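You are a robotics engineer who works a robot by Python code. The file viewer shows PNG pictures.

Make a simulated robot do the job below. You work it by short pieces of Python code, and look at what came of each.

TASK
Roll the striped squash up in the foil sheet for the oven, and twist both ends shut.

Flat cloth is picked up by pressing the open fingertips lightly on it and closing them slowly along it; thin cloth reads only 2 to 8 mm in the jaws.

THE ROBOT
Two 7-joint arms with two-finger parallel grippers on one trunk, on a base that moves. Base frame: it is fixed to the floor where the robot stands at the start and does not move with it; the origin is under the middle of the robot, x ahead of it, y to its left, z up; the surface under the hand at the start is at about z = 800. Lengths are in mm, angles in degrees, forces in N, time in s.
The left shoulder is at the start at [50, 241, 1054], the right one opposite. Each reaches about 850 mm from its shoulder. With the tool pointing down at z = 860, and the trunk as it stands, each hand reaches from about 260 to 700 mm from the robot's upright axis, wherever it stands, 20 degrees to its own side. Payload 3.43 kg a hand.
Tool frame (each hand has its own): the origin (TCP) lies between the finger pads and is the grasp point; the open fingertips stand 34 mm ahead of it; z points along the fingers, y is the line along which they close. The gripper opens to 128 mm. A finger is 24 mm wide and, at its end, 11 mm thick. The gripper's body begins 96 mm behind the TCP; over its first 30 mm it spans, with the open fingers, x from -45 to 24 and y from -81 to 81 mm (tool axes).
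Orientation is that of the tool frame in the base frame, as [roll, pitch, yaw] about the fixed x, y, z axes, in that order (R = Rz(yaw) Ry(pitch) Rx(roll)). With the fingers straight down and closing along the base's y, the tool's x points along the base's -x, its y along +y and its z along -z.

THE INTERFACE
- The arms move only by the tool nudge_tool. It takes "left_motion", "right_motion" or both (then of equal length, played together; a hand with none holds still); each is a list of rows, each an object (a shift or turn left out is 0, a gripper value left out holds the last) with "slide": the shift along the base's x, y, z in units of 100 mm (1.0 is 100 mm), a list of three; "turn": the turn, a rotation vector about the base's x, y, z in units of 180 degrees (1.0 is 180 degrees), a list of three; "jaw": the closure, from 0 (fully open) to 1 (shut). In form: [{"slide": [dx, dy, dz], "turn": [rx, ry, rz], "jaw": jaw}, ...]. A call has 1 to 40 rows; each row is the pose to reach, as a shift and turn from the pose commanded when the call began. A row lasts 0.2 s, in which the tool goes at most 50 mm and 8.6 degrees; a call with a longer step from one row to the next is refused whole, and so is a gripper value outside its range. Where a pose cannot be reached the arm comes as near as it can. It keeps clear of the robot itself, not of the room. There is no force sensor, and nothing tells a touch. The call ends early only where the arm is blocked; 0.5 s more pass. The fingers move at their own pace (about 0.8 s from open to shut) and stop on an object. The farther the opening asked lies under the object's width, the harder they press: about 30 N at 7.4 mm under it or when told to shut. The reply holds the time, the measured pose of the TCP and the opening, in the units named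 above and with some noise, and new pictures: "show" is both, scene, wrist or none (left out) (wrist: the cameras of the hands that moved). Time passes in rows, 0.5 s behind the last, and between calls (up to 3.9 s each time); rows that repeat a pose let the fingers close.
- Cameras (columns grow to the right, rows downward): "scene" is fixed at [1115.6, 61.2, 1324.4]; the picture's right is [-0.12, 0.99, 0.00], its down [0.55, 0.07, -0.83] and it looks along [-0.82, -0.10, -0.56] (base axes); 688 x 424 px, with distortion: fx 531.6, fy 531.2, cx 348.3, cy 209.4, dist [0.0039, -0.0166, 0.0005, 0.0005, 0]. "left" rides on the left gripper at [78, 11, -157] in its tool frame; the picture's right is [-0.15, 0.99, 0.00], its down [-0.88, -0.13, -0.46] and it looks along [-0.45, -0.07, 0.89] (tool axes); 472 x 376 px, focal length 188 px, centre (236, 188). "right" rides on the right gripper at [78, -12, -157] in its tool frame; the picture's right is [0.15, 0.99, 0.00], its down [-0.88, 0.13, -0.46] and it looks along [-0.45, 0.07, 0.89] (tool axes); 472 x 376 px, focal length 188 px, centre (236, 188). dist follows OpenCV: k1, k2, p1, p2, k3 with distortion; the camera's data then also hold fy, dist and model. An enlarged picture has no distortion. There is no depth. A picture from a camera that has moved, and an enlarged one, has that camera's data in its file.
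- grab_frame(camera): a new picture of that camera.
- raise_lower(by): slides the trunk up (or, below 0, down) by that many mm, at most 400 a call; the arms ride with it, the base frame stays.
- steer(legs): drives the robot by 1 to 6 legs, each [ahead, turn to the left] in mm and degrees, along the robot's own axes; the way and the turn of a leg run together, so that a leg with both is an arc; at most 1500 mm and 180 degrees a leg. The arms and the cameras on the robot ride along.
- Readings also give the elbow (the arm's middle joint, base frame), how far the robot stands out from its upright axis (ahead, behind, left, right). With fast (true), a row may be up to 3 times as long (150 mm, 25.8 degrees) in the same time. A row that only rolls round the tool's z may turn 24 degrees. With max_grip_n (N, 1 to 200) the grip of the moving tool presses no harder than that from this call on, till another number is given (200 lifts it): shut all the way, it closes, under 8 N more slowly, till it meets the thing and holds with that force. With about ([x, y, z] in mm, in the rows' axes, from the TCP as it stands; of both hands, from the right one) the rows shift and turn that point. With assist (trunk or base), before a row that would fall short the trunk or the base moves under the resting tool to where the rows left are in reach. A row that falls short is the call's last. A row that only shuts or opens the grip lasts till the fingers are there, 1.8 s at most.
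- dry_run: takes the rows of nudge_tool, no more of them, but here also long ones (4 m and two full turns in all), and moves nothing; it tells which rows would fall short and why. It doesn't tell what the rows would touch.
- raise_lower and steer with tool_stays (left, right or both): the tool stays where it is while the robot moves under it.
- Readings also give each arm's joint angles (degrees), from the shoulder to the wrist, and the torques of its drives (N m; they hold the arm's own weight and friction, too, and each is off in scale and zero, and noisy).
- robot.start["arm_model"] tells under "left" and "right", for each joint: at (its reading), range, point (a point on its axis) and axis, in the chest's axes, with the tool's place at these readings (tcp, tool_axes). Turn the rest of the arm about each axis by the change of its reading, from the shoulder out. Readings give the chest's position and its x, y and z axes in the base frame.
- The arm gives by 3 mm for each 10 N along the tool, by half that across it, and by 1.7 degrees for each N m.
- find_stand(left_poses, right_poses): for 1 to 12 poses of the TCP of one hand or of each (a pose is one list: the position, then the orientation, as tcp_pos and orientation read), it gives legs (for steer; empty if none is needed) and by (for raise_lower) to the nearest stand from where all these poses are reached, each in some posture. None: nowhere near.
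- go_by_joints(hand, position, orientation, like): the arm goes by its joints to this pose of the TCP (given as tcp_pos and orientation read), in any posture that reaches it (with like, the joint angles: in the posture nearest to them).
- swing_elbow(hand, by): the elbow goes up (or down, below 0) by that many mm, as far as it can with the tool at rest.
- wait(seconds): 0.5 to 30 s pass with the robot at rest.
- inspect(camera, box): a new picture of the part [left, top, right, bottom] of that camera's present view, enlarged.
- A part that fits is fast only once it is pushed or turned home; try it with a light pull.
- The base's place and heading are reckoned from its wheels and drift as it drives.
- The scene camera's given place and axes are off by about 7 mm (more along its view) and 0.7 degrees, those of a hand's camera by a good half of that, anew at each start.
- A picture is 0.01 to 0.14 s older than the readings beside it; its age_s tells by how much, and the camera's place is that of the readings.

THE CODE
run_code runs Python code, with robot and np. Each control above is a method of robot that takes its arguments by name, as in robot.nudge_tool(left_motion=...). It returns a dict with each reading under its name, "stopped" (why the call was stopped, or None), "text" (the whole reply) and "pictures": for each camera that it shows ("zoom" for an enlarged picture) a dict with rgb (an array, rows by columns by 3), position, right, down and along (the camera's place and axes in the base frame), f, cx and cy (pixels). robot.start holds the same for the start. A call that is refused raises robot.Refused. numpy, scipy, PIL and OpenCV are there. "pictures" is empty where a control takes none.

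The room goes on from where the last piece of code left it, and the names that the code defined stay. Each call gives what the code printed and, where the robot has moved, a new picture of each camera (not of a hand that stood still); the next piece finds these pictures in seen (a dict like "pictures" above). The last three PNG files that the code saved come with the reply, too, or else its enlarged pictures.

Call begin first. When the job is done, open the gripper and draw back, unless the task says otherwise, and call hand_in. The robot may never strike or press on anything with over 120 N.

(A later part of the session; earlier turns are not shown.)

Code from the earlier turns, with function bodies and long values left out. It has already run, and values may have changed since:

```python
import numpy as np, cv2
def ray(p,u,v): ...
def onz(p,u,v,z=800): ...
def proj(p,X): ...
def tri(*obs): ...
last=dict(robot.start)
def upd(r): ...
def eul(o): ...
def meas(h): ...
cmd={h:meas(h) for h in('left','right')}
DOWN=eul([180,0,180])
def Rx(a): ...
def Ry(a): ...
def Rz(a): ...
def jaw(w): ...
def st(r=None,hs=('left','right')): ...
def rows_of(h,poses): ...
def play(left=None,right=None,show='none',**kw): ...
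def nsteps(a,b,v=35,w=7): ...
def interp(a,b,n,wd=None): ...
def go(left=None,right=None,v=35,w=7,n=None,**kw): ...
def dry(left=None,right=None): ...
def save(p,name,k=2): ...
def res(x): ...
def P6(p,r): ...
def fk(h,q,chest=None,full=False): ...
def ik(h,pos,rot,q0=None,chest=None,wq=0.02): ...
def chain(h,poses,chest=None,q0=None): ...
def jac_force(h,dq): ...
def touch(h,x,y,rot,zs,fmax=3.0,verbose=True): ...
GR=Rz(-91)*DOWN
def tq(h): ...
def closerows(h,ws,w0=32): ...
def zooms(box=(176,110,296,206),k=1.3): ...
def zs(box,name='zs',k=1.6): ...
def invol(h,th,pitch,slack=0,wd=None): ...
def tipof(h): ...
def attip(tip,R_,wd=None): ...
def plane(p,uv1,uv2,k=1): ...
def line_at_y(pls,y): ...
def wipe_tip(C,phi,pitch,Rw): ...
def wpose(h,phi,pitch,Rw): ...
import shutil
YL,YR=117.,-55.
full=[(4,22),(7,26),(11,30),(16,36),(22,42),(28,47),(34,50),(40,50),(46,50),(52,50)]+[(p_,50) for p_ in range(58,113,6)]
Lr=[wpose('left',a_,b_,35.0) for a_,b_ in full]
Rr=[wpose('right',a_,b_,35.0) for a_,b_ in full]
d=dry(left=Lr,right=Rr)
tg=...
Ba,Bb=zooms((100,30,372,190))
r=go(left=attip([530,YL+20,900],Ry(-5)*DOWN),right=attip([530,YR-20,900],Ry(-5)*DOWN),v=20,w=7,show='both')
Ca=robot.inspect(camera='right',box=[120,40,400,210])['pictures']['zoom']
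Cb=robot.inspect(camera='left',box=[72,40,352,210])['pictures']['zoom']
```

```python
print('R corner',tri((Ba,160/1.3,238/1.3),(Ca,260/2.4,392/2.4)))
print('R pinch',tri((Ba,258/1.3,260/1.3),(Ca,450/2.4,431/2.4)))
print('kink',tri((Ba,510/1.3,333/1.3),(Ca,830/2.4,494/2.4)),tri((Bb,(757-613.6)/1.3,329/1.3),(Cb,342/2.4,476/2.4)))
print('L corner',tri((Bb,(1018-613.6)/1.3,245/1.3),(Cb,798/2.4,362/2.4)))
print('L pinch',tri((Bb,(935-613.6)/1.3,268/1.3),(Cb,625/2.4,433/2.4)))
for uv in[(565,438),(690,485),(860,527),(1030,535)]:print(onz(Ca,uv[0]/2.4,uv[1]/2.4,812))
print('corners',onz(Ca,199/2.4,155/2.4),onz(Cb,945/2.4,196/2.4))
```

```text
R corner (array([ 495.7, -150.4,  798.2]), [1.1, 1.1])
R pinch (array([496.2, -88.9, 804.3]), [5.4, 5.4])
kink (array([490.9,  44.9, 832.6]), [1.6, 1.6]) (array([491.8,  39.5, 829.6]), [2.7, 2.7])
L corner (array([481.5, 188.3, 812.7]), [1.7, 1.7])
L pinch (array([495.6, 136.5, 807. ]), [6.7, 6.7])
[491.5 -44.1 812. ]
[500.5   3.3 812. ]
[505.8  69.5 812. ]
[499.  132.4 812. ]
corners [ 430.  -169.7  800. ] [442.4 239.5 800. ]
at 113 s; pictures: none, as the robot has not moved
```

```python
RV=Rz(-1)*DOWN
def push(yl,wl,yr,wr,x1=500.,zl=804.3,zr=803.):
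    r=go(left=attip([468,yl,850],RV,wl),right=attip([467,yr,850],RV,wr),v=25,n=3)
    r=go(left=attip([463,yl,zl+8],RV),right=attip([463,yr,zr+8],RV),v=15)
    r=go(left=attip([463,yl,zl],RV),right=attip([463,yr,zr],RV),v=4)
    for h in cmd: m=meas(h);print(h,m[0]+34*m[1].apply([0,0,1]))
    r=go(left=attip([x1-.5,yl,zl],RV),right=attip([x1,yr,zr],RV),v=6)
    for h in cmd: m=meas(h);print(h,m[0]+34*m[1].apply([0,0,1]))
    return r
dry(left=[attip([468,113,850],RV),attip([463,113,804],RV)],right=[attip([468,-68,850],RV),attip([463,-68,804],RV)])
r=push(113,118,-68,128)
Z=zs((200,150,560,372));zooms((100,70,372,230))
```

```text
every row is in reach
left [463.1 113.2 802.1]
right [462.9 -65.7 802.2]
left [501.1 113.1 803.5]
right [499.4 -66.7 802.3]
at 118 s; pictures: scene, right, left, zs.png, zz.png
```

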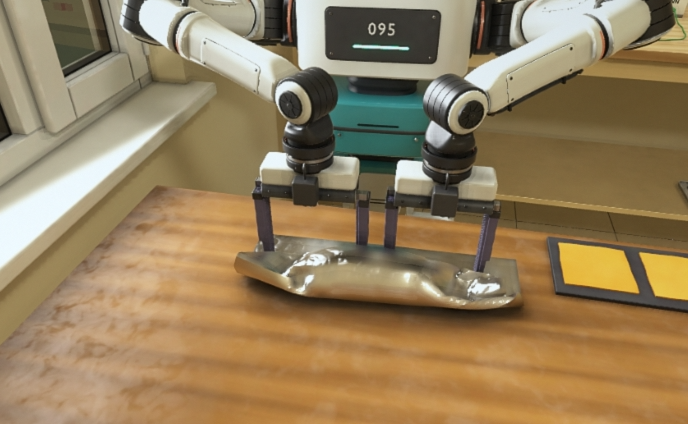

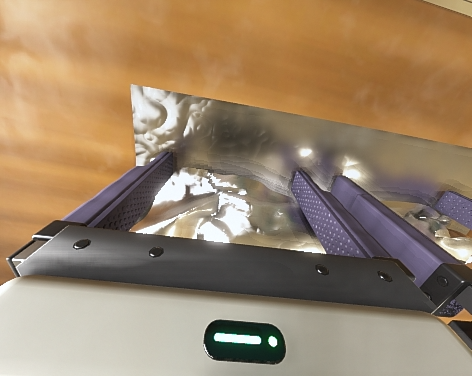

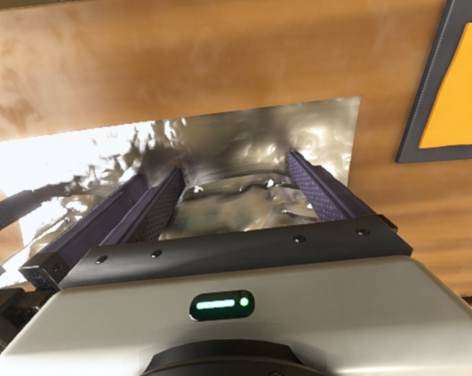

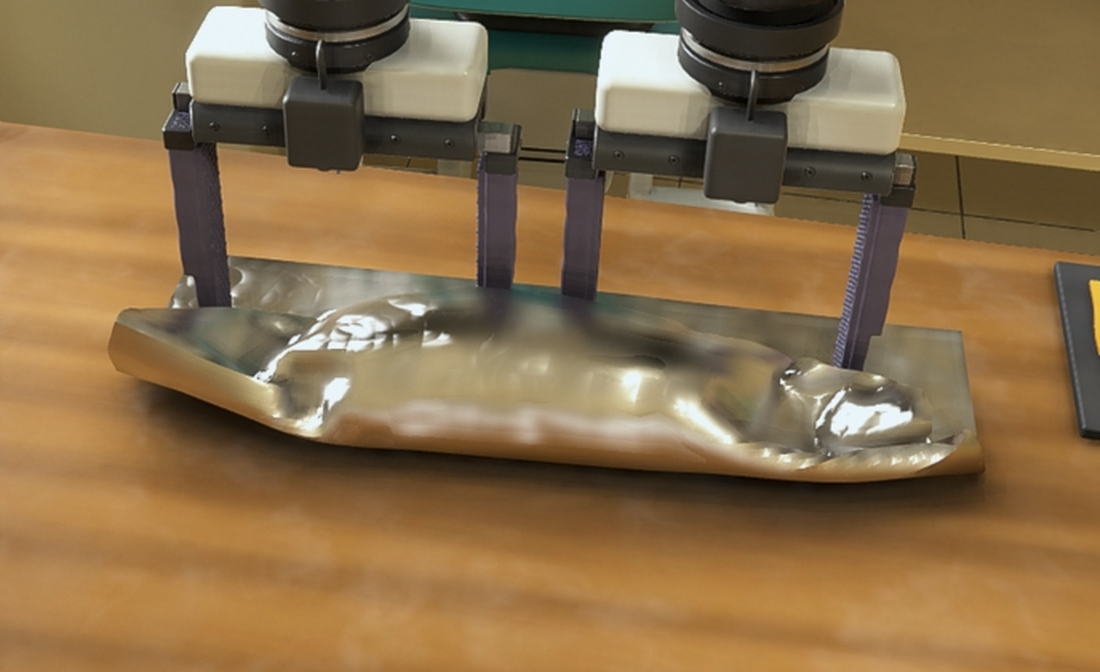

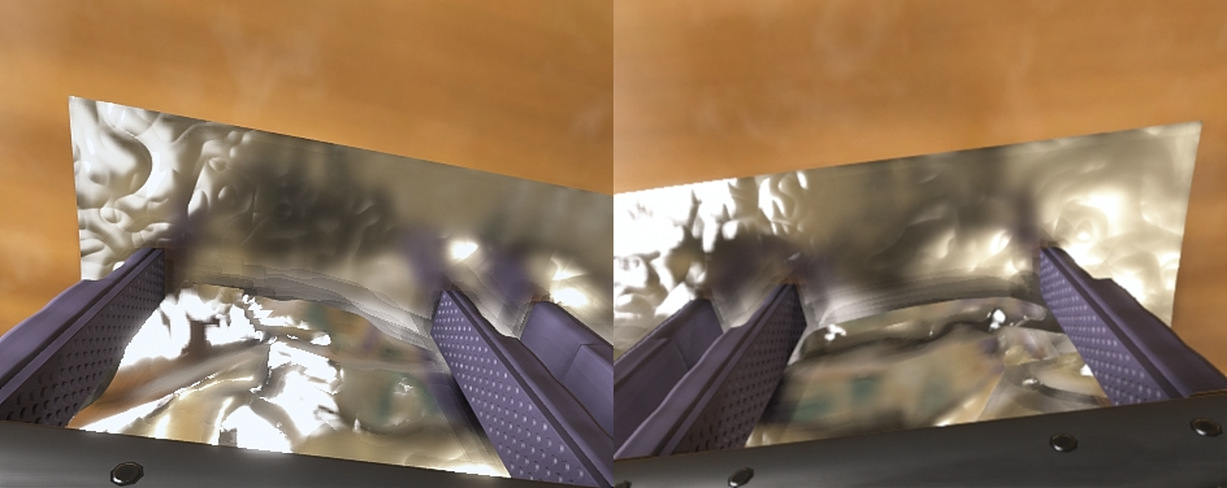

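```python
r=go(left=attip([480,113,808],RV),right=attip([480,-68,808],RV),v=10)
r=push(117,44,-62,44,x1=502.)
zooms((100,70,372,230));shutil.copy('zz.png','zz0.png')
r=go(left=attip([485,117,812],RV),right=attip([485,-62,812],RV),v=10)
r=go(left=attip([485,125,880],RV),right=attip([485,-68,880],RV),v=25)
r=go(left=attip([530,137,900],Ry(-15)*DOWN,128),right=attip([530,-75,900],Ry(-15)*DOWN,128),v=20,w=7,show='both');st(r)
Z=zs((200,150,560,372));Ca,Cb=zooms((100,20,372,190))
```

```text
left [464.5 117.5 803. ]
right [463.9 -59.7 802.9]
left [502.5 117.  802.9]
right [501.5 -60.2 802.7]
left t 128.3 [522.3, 138.5, 931.3] [-179.7, 15.2, -179.8] w 128.0 err [ 1.1  1.5 -1.5] 
   q [124.5, 30.6, -115.8, 98.7, -75.2, 72.4, -117.9] tq [14.25, -0.39, 6.17, -2.32, -0.15, -0.18, -0.08]
right t 128.3 [520.1, -73.6, 932.1] [179.5, 15.3, 179.8] w 128.0 err [-1.1  1.4 -0.7] 
   q [119.1, 22.4, -107.9, 94.4, -77.8, 76.4, -111.3] tq [12.5, -0.58, 6.28, -2.09, -0.25, -0.15, -0.01]
at 128 s; pictures: scene, right, left, zz0.png, zs.png, zz.png
```

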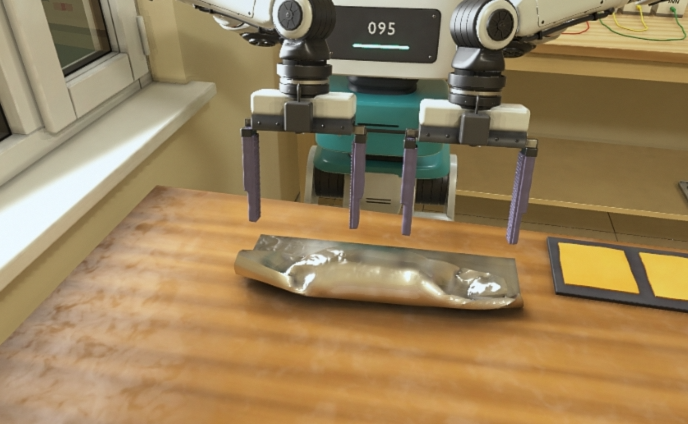

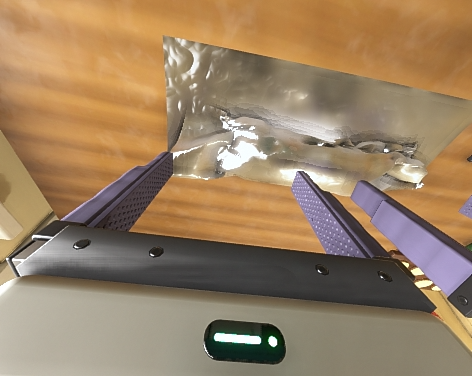

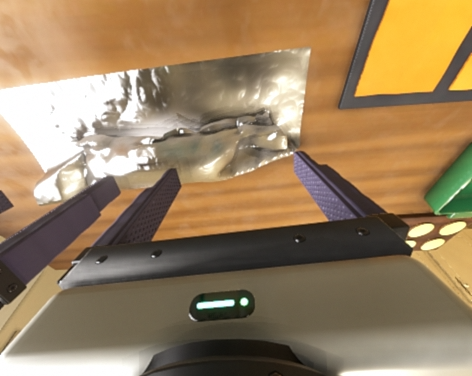

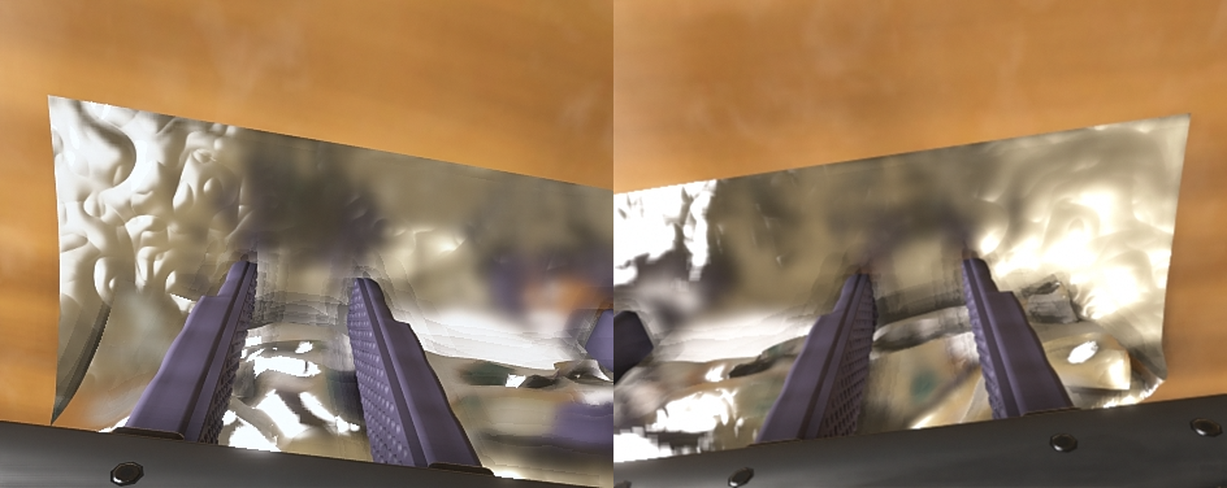

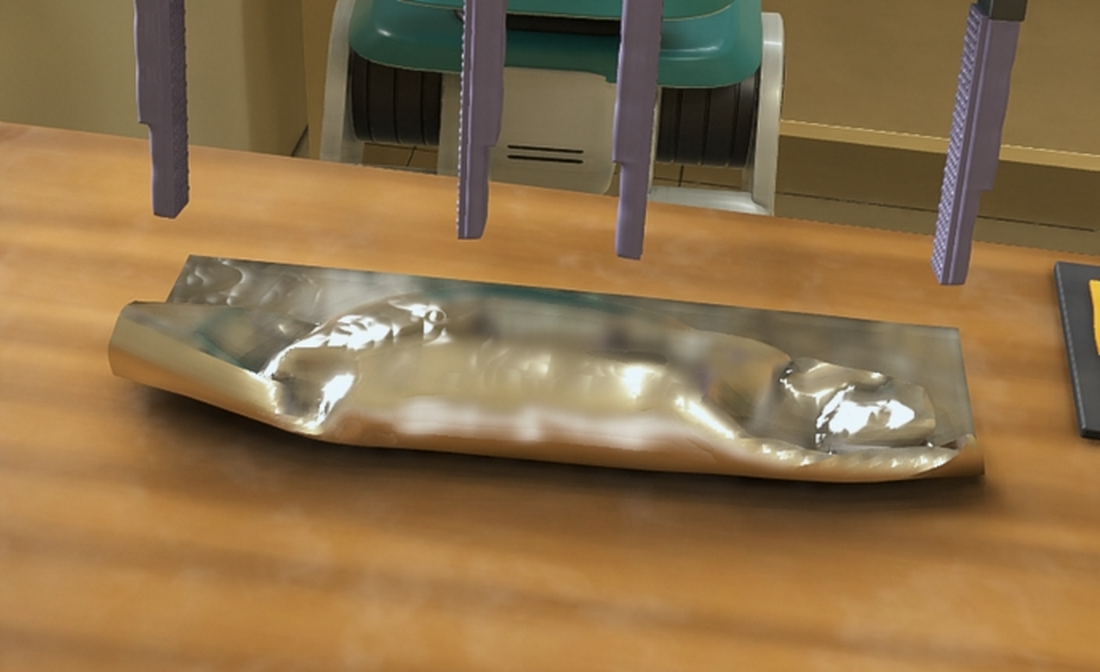

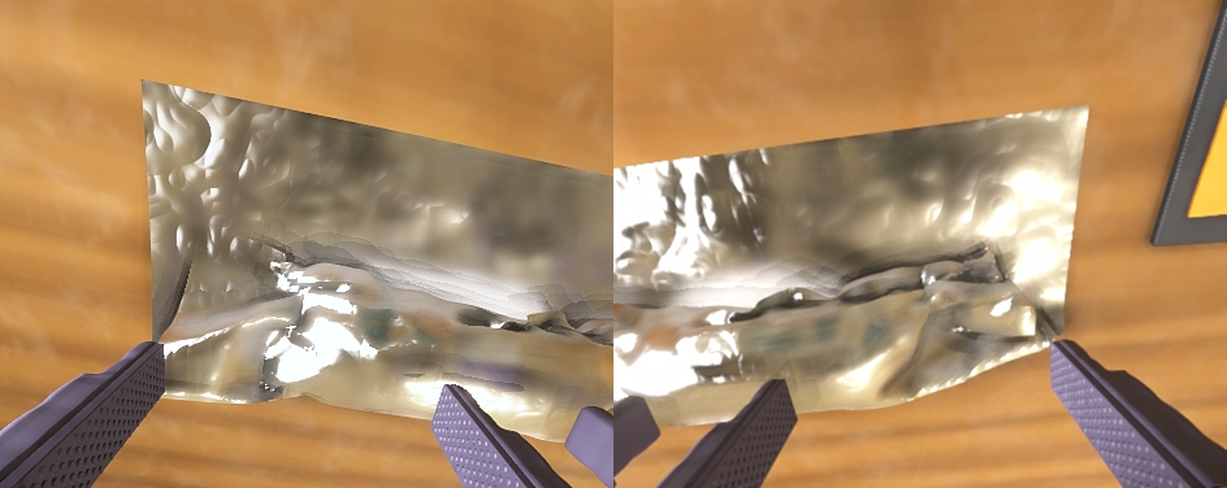

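```python
r=go(left=([430,300,990],Ry(-15)*DOWN),right=([470,-60,990],Rz(-45)*DOWN),v=30,w=8)
r=upd(robot.steer(legs=[[80,0]]));print(last['robot x, y, heading'],last['chest position'])
for h in cmd: cmd[h]=meas(h)
def gpose(cx,pitch,e=8.,cz=833.5,y=31.,yaw=-91,wd=None):
    R_=Ry(-pitch)*Rz(yaw)*DOWN
    return (np.array([cx,y,cz])+(e-34)*R_.apply([0,0,1]),R_,wd)
chain('right',[gpose(549,-25)[:2],gpose(515,28)[:2],gpose(450,-25)[:2],gpose(415,28)[:2]])
r=go(right=([549,31,940],GR,90),v=30,w=8,show='both');st(r,['right'])
a=robot.inspect(camera='right',box=[120,20,360,220])['pictures']['zoom'];save(a,'zr',2)
```

```text
[89.9, 4.3, 0.2] [87.9, 0.1, 1050.7]
right [560.   31.  857.1] q [ 100.1  -10.  -111.9   38.8  -47.4  101.1  -42.9] err 0.0 elbow [ 436.7 -169.2 1096.5]
right [502.8  31.  856.5] q [ 109.3    6.1 -103.4  112.4 -103.6   80.3   19.5] err 0.0 elbow [ 432.4 -254.8 1148.8]
right [461.   31.  857.1] q [ 90.8   4.9 -87.3  76.8 -65.8 100.2 -14.3] err 0.0 elbow [ 448.5 -247.6 1055.7]
right [402.8  31.  856.5] q [  97.     0.9  -91.   125.9 -108.   101.1   34.4] err 0.0 elbow [ 446.  -226.2 1087.9]
right t 133.2 [548.5, 30.4, 939.4] [-179.9, 0.3, 88.7] w 90.1 err [-0.5 -0.6 -0.6] 
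   q [123.0, 1.2, -113.1, 75.3, -52.0, 80.5, -24.9] tq [12.51, 2.07, 5.13, -2.62, -0.14, -0.18, -0.01]
at 133 s; pictures: scene, right, left, zr.png
```

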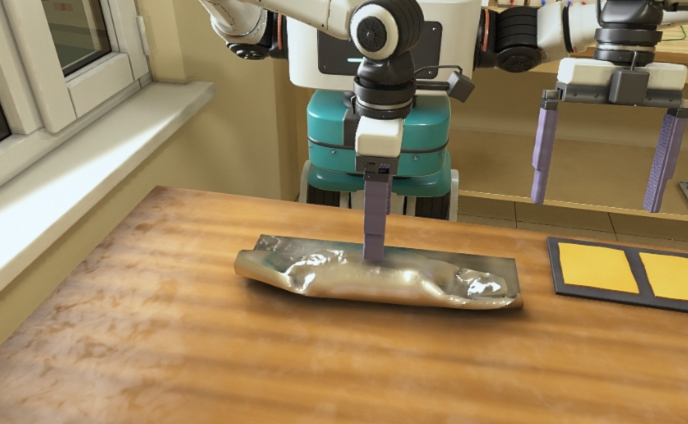

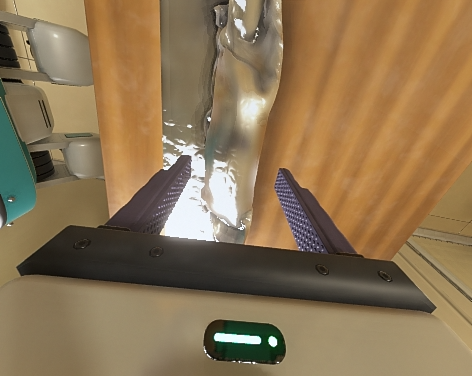

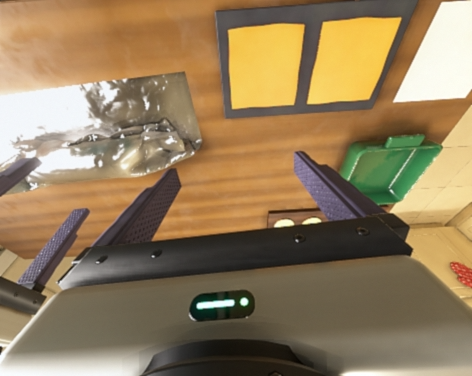

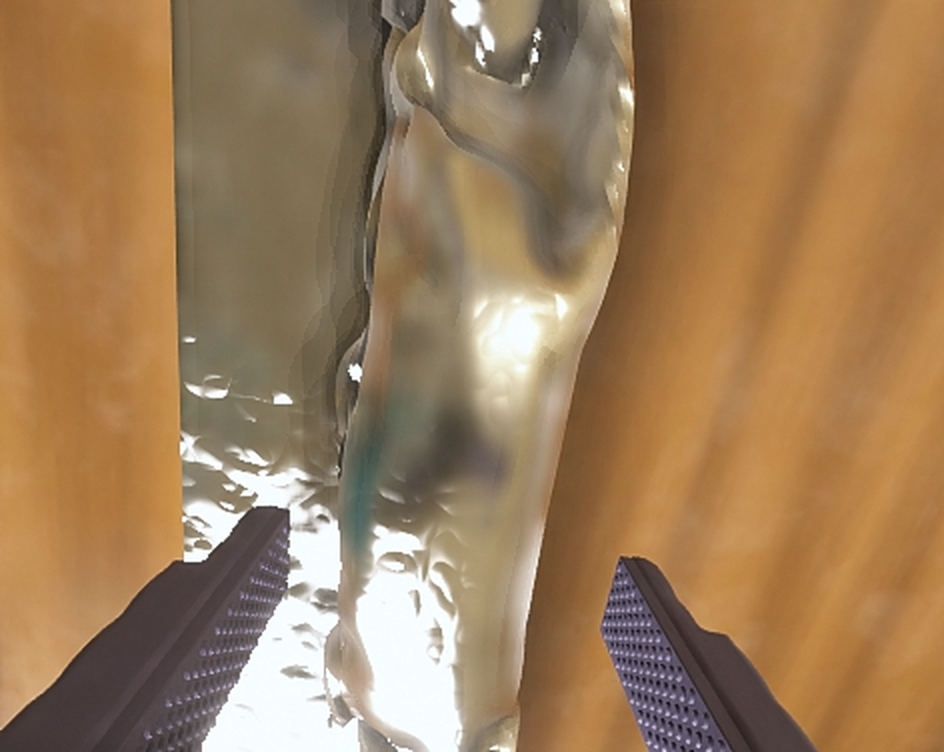

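```python
A,B=onz(a,345/2,470/2,835),onz(a,552/2,470/2,835);print(A,B,(A+B)/2)
A,B=onz(a,342/2,590/2,835),onz(a,532/2,590/2,835);print(A,B,(A+B)/2)
CX=548.
def rollstroke(cx,p0,p1,wopen=80,e=8.,step=5,rr=34.0):
    hi=gpose(cx,p0,e-52,wd=wopen)
    r=go(right=hi,v=25,w=8)
    r=go(right=gpose(cx,p0,e,wd=wopen),v=13)
    if r['stopped']: return r,cx
    r=go(right=(None,None,0),n=4,max_grip_n=15);st(r,['right'])
    ps=np.linspace(p0,p1,int(np.ceil((p1-p0)/step))+1)[1:]
    rows=[gpose(cx-rr*np.radians(p_-p0),p_,e,cz=833.5+2.0*np.sin(np.pi*(p_-p0)/(p1-p0))+0.5) for p_ in ps]
    r=play(right=rows,show='both');st(r,['right'])
    return r,cx-rr*np.radians(p1-p0)
d=dry(right=[gpose(CX,-20,-44),gpose(CX,-20),gpose(CX-28,28)])
r,CX=rollstroke(CX,-20,28);print(CX)
Z=zs((200,150,560,372));zooms((100,20,372,230))
```

```text
[506.1  39.  835. ] [582.2  48.4 835. ] [544.1  43.7 835. ]
[507.4  -9.8 835. ] [583.1  -0.4 835. ] [545.2  -5.1 835. ]
every row is in reach
right t 138.0 [557.3, 30.5, 856.8] [-160.0, 0.4, 88.8] w 66.9 err [ 0.4 -0.5 -1.1] 
   q [104.4, -5.9, -113.9, 50.5, -47.0, 93.3, -38.5] tq [14.28, -0.37, 4.5, -1.73, 0.28, 0.19, 0.02]
right t 140.4 [506.1, 32.1, 857.4] [151.8, -0.8, 89.0] w 66.8 err [-1.2  1.1  0.4] 
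   q [137.1, -6.4, -125.8, 112.4, -84.2, 48.4, 21.9] tq [8.14, 3.01, 3.05, -2.5, -0.07, -0.02, -0.04]
519.5162266074525
at 141 s; pictures: scene, right, zs.png, zz.png
```

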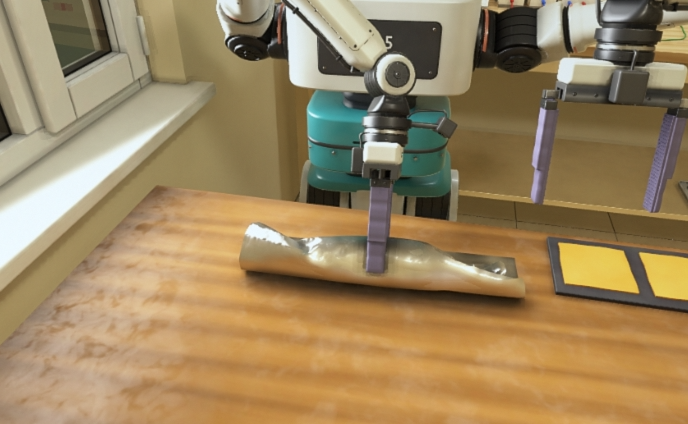

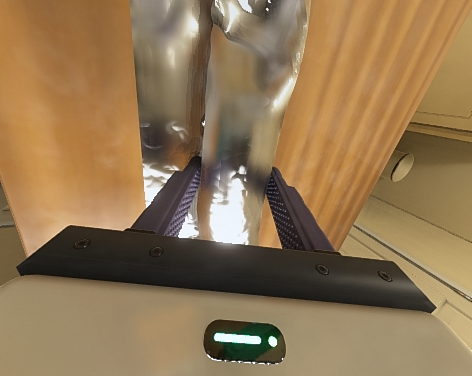

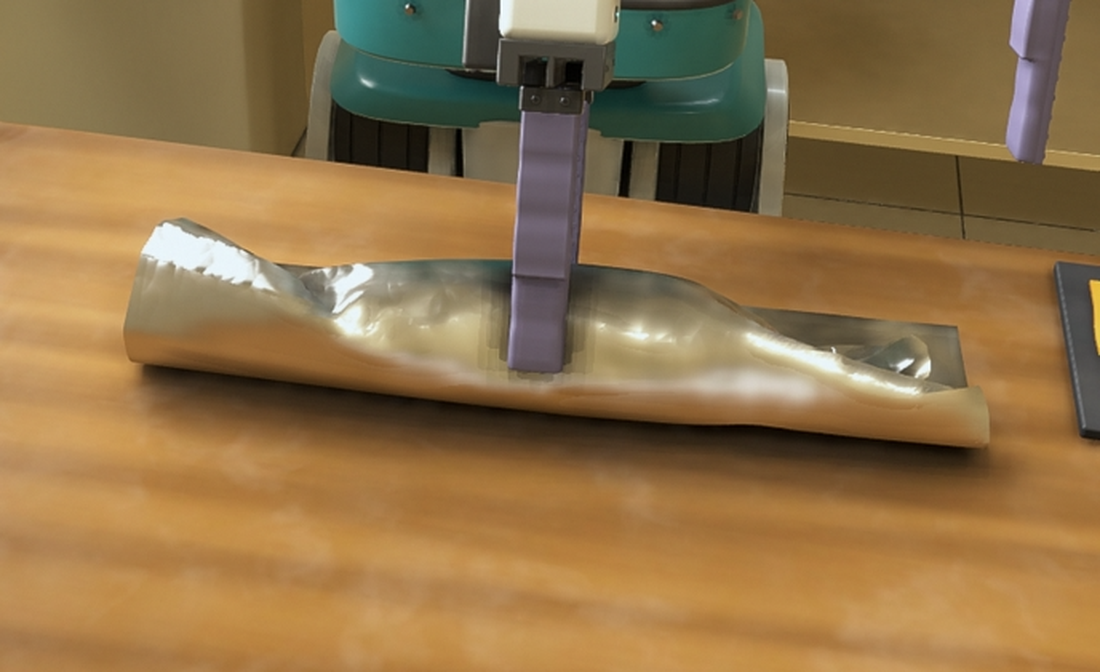

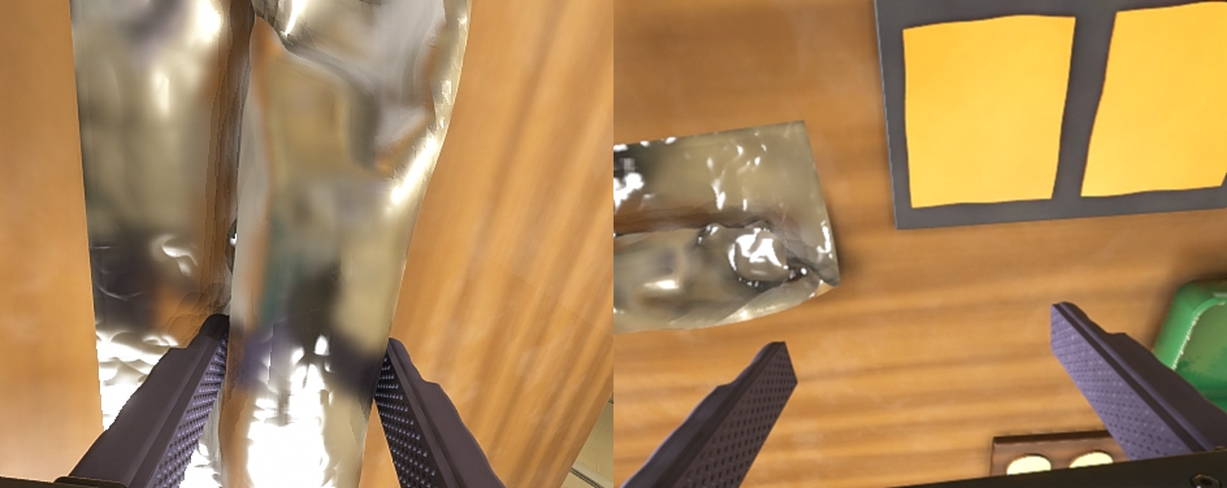

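```python
def release(cx,p1,e=8.):
    r=go(right=gpose(cx,p1,e,cz=833.3,wd=72),n=1)
    r=go(right=(None,None,78),n=2)
    r=go(right=gpose(cx,p1,e-52,wd=80),v=18)
    return r
r=release(CX,28)
r=go(right=gpose(CX,0,-50),v=25,w=8,show='both');p=r['pictures']['right'];a=robot.inspect(camera='right',box=[120,20,360,220])['pictures']['zoom'];save(a,'zr',2)
Z=zs((200,150,560,372));st(r,['right'])
```

```text
right t 145.1 [519.0, 31.1, 917.6] [-179.8, 0.1, 88.9] w 80.0 err [-0.5  0.1  0.1] 
   q [123.7, 2.9, -113.7, 84.2, -52.7, 75.7, -19.6] tq [12.24, 1.87, 5.03, -2.61, -0.12, -0.14, 0.06]
at 145 s; pictures: scene, right, zr.png, zs.png
```

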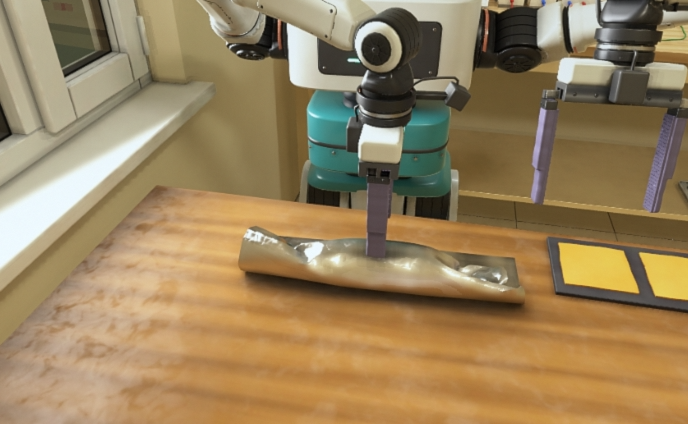

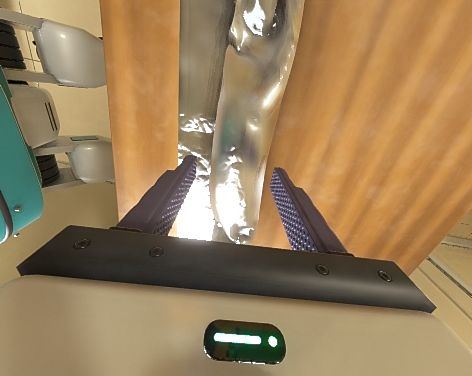

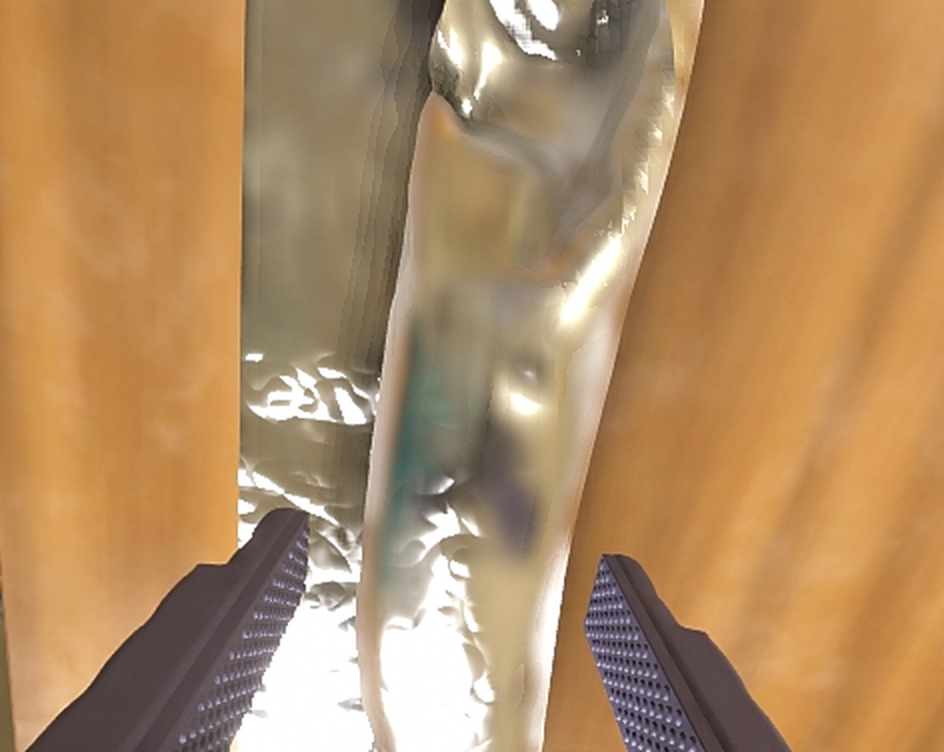

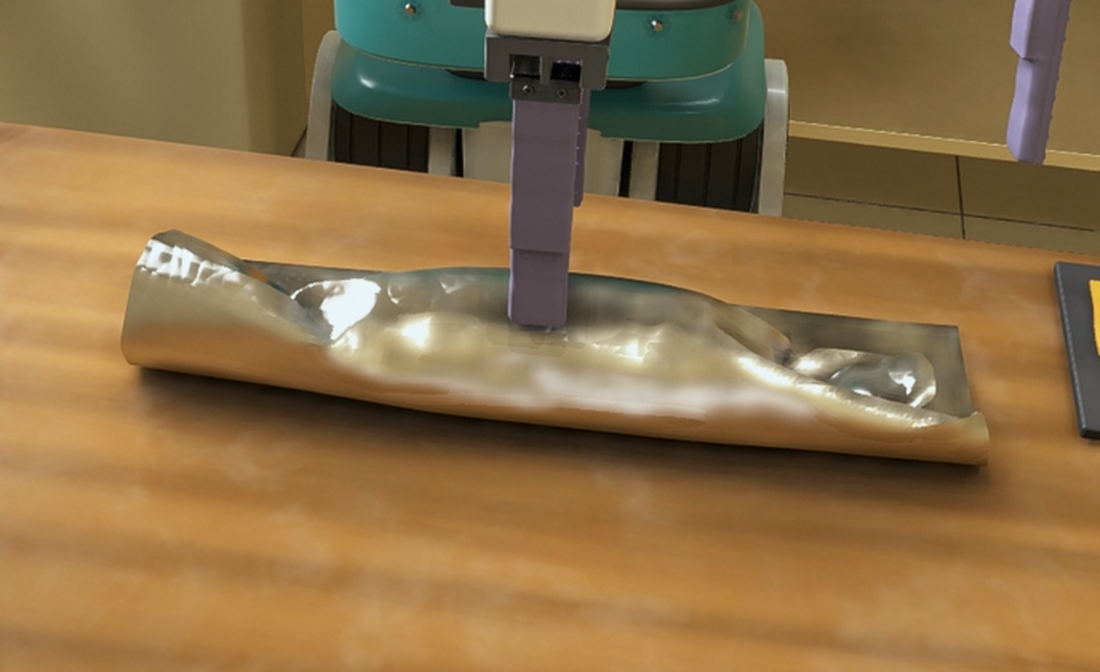

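```python
A,B=onz(a,374/2,440/2,835),onz(a,594/2,440/2,835);print(A,B,(A+B)/2)
A,B=onz(a,361/2,580/2,835),onz(a,565/2,580/2,835);print(A,B,(A+B)/2)
print('edge',onz(a,241/2,300/2))
CX=528.
r,CX=rollstroke(CX,-19,32,e=6);print(CX)
Z=zs((200,150,560,372),'zs0')
r=release(CX,32,e=6)
r=go(right=gpose(CX,0,-50),v=25,w=8,show='both');a=robot.inspect(camera='right',box=[120,20,360,220])['pictures']['zoom'];save(a,'zr',2)
Z=zs((200,150,560,372));st(r,['right'])
```

```text
[488.1  56.3 835. ] [560.7  65.6 835. ] [524.4  60.9 835. ]
[487.1   5.2 835. ] [561.   14.8 835. ] [524.1  10.  835. ]
edge [434.9  90.8 800. ]
right t 149.1 [536.8, 30.3, 859.1] [-161.1, 0.4, 89.1] w 66.7 err [-0.3 -0.7 -0.9] 
   q [108.3, -3.3, -115.7, 60.5, -44.7, 88.4, -34.5] tq [13.81, 0.7, 4.93, -2.23, 0.18, 0.06, 0.01]
right t 151.8 [481.7, 30.6, 857.4] [148.0, -0.8, 88.9] w 66.8 err [-1.2 -0.4 -0.3] 
   q [141.5, -9.9, -124.5, 118.2, -88.9, 48.1, 32.9] tq [7.81, 3.88, 2.86, -2.75, -0.28, 0.24, 0.04]
497.7359907704183
right t 156.2 [497.1, 30.6, 917.2] [-179.9, 0.1, 88.9] w 80.2 err [-0.6 -0.4 -0.3] 
   q [126.0, 3.6, -113.7, 89.5, -51.9, 73.5, -16.3] tq [11.75, 1.46, 5.06, -2.62, -0.11, -0.17, 0.08]
at 156 s; pictures: scene, right, zs0.png, zr.png, zs.png
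```

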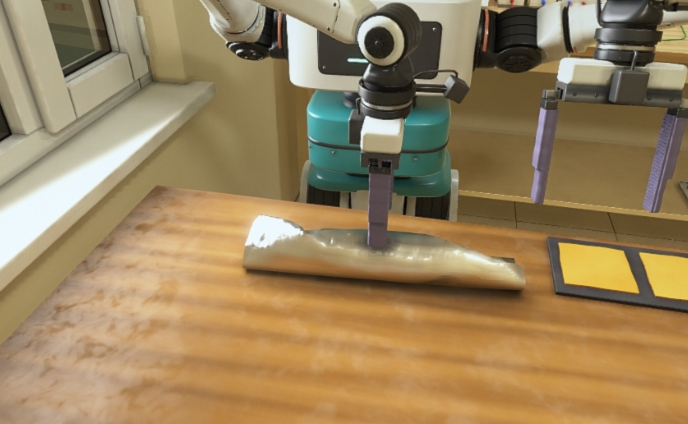

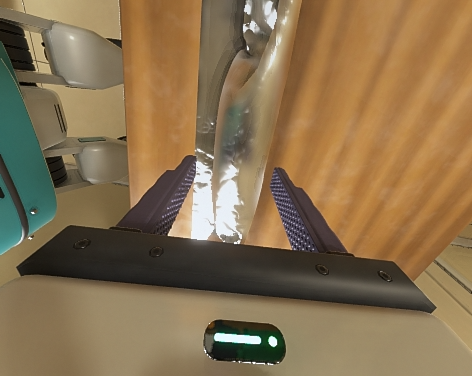

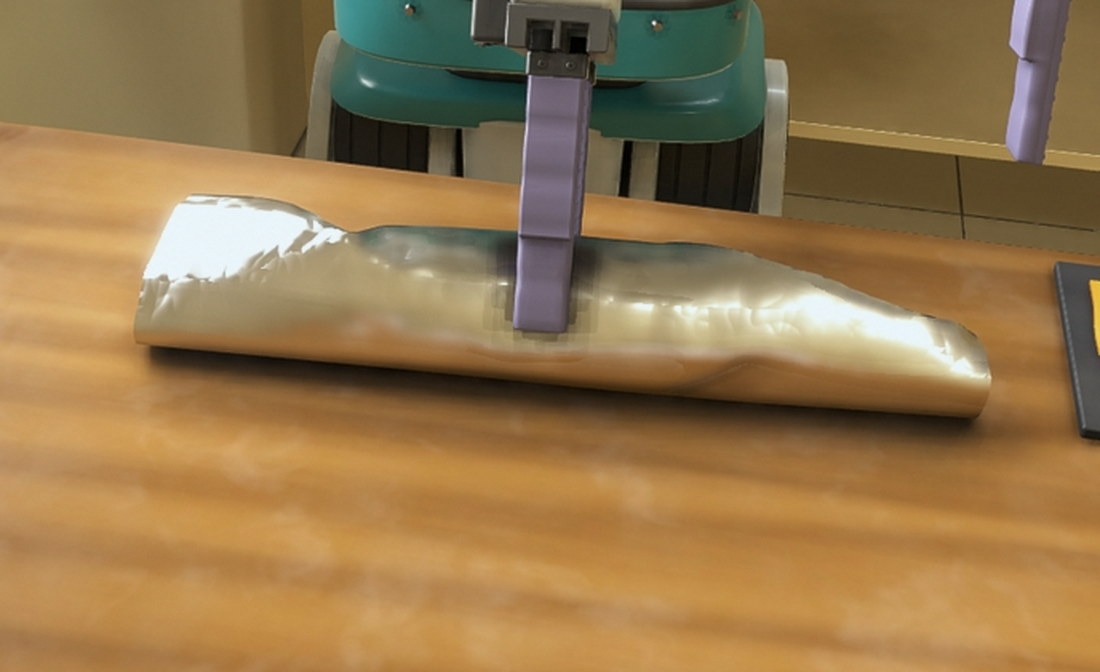

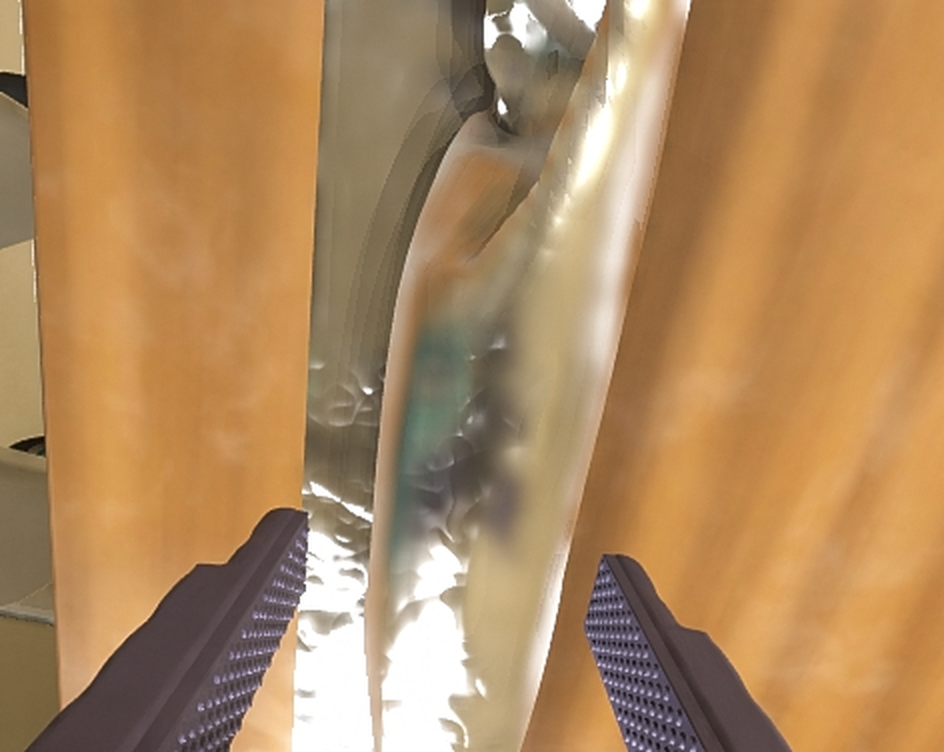

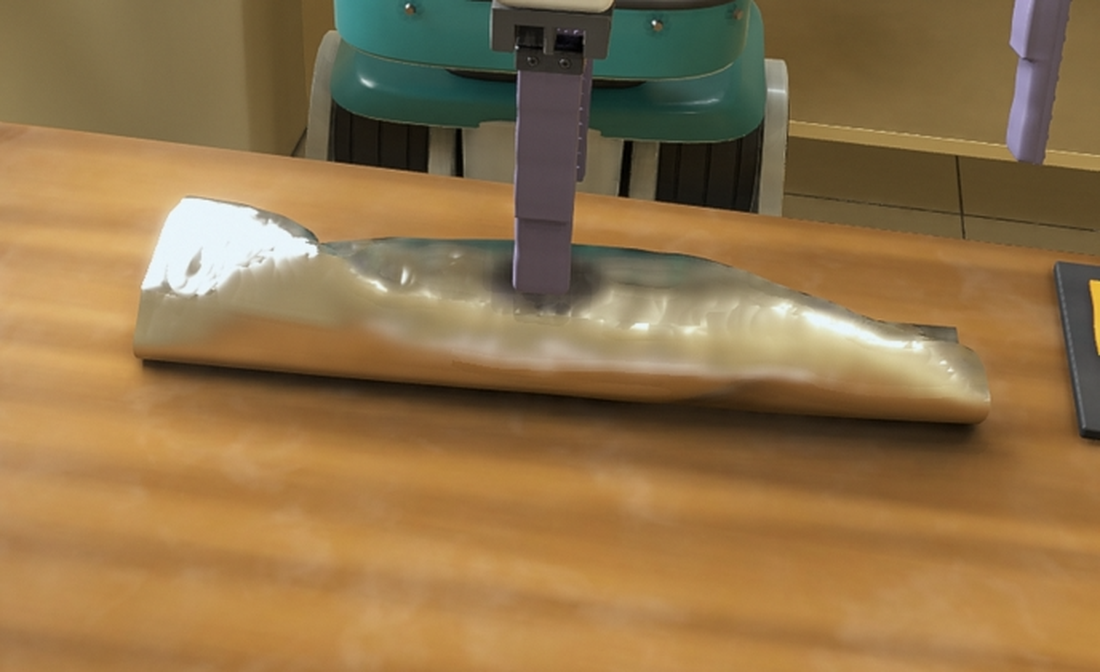

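```python
def cen(a,pairs):
    out=[]
    for (u1,v1),(u2,v2) in pairs:
        A,B=onz(a,u1/2,v1/2,835),onz(a,u2/2,v2/2,835);print(A,B,(A+B)/2);out.append((A+B)[0]/2)
    return np.mean(out)
c=cen(a,[((379,440),(592,450)),((372,570),(565,580))]);print('edge',onz(a,311/2,300/2))
print('finger mid',(onz(a,308/2,511/2,883)+onz(a,603/2,555/2,883))/2)
CX=c+3
def stroke(CX,p0=-19,p1=32):
    global a,Z
    r,CX=rollstroke(CX,p0,p1,e=6);print(CX)
    Z=zs((200,150,560,372),'zs0')
    r=release(CX,p1,e=6)
    r=go(right=gpose(CX,0,-50),v=25,w=8,show='both');a=robot.inspect(camera='right',box=[120,20,360,220])['pictures']['zoom'];save(a,'zr',2)
    Z=zs((200,150,560,372));st(r,['right']);return CX
CX=stroke(CX)
```

```text
[467.2  55.8 835. ] [538.1  61.5 835. ] [502.7  58.6 835. ]
[468.2   9.1 835. ] [538.3  14.1 835. ] [503.3  11.6 835. ]
edge [437.   93.2 800. ]
finger mid [495.2  43.4 883. ]
right t 160.4 [514.4, 30.0, 860.8] [-160.8, 0.5, 88.8] w 66.9 err [-0.7 -1.   0.8] 
   q [109.1, -0.9, -114.2, 67.6, -45.5, 86.1, -30.3] tq [13.6, 0.55, 5.33, -2.06, 0.2, 0.05, 0.01]
right t 163.0 [459.6, 31.1, 857.4] [148.0, -0.6, 89.1] w 66.9 err [-1.3  0.1 -0.3] 
   q [143.8, -11.2, -122.5, 121.1, -88.2, 48.0, 36.4] tq [7.54, 4.64, 2.54, -3.19, -0.46, 0.43, 0.01]
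475.6968246096965
right t 167.4 [474.8, 31.4, 917.6] [-179.5, 0.2, 89.0] w 79.9 err [-0.9  0.4  0.1] 
   q [125.8, 5.0, -111.1, 94.0, -53.6, 73.7, -12.3] tq [11.25, 1.86, 5.13, -2.51, -0.13, -0.17, 0.06]
at 167 s; pictures: scene, right, zs0.png, zr.png, zs.png
```

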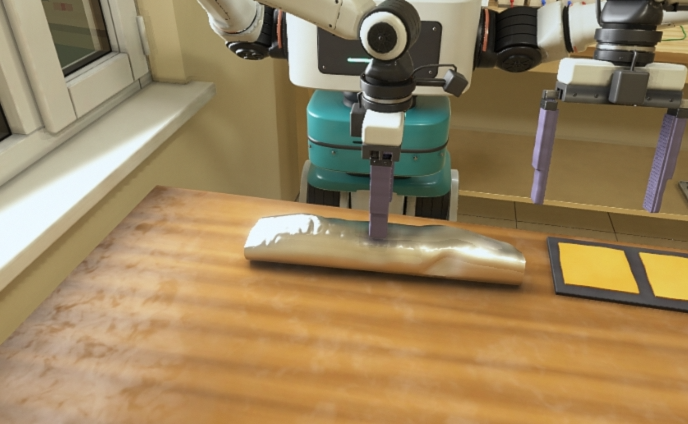

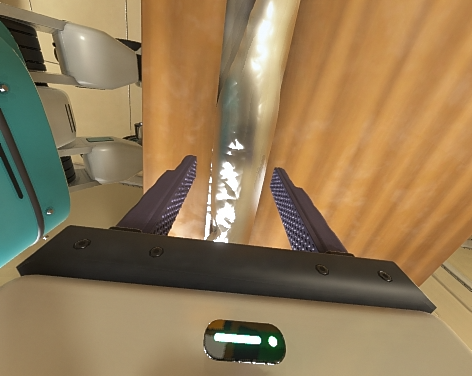

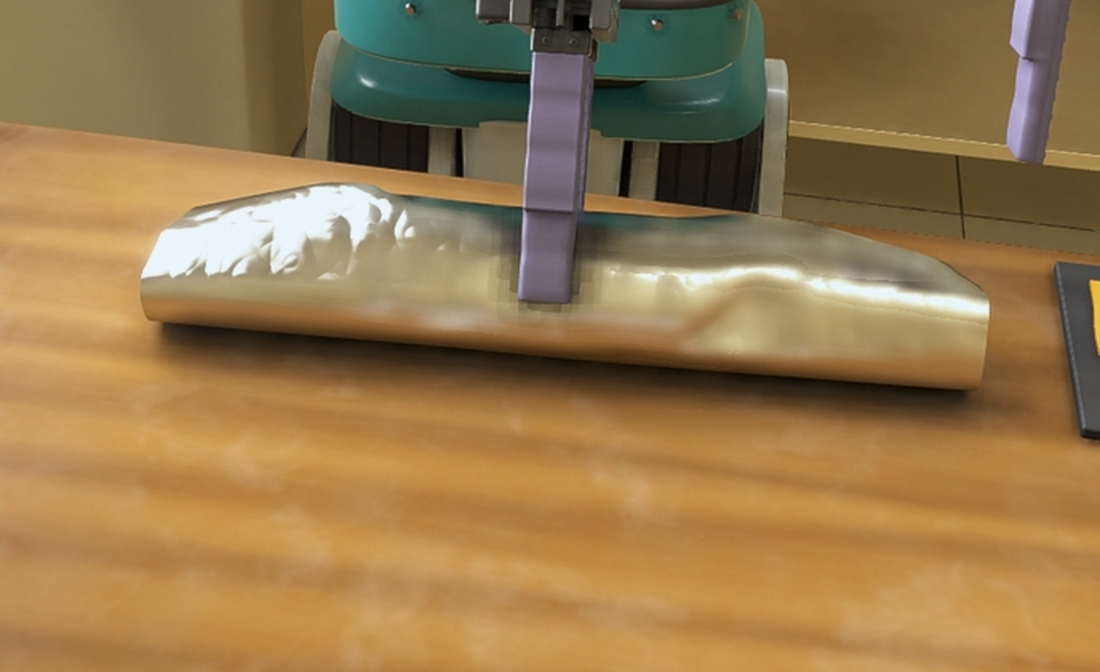

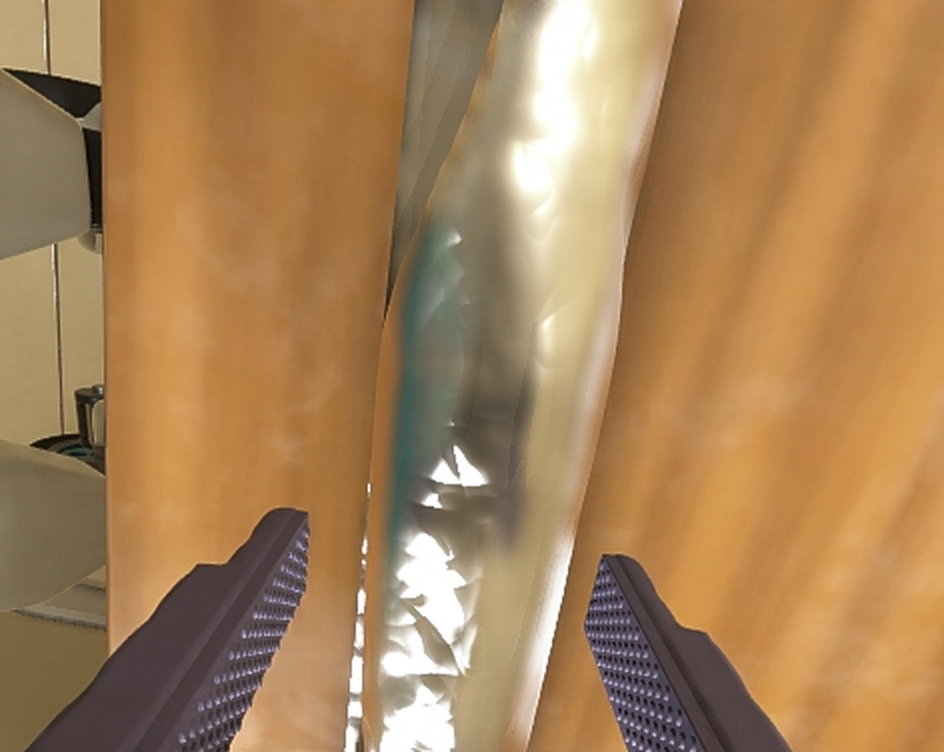

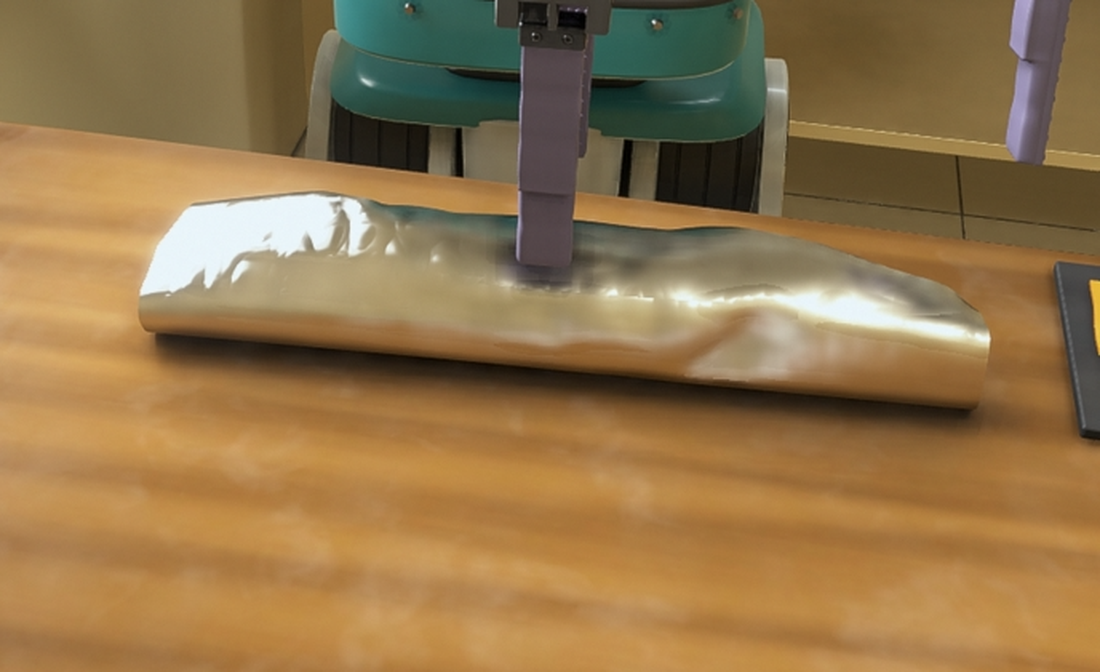

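```python
c=cen(a,[((372,440),(597,450)),((364,570),(565,580))]);print('edge',onz(a,402/2,150/2))
r=upd(robot.steer(legs=[[-60,0]],tool_stays='right'));print(last['robot x, y, heading']);cmd['left']=meas('left');st(r,['right'])
CX=stroke(c+3.5)
```

```text
[443.5  54.  835. ] [518.8  60.7 835. ] [481.2  57.4 835. ]
[444.2   6.9 835. ] [517.6  12.8 835. ] [480.9   9.8 835. ]
edge [442.8 139.7 800. ]
[25.1, -0.8, 0.2]
right t 169.1 [475.3, 29.7, 917.5] [-179.9, 0.2, 89.0] w 79.9 err [-0.4 -1.3  0. ] 
   q [121.9, 2.4, -113.1, 80.4, -54.0, 77.5, -21.7] tq [12.2, 0.8, 5.18, -2.71, -0.1, -0.09, 0.01]
right t 173.1 [492.9, 28.7, 859.9] [-160.9, 0.7, 89.3] w 66.7 err [-0.7 -2.3 -0.1] 
   q [105.2, -4.9, -113.3, 53.5, -47.9, 92.3, -37.0] tq [14.47, -0.09, 4.65, -2.19, 0.07, -0.04, 0.03]
right t 176.0 [439.2, 31.0, 858.1] [148.0, -0.5, 89.1] w 66.7 err [-0.2  0.   0.4] 
   q [137.9, -7.9, -124.6, 115.7, -90.3, 50.5, 29.7] tq [8.65, 3.88, 3.11, -3.12, -0.42, 0.26, 0.0]
454.26385100932146
right t 181.3 [452.3, 29.5, 916.8] [-179.7, 0.4, 89.1] w 79.7 err [-2.  -1.5 -0.7] 
   q [123.6, 3.4, -112.8, 85.6, -53.5, 75.9, -18.6] tq [12.13, 1.95, 5.38, -2.56, -0.12, -0.17, 0.0]
at 181 s; pictures: scene, right, left, zs0.png, zr.png, zs.png
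```

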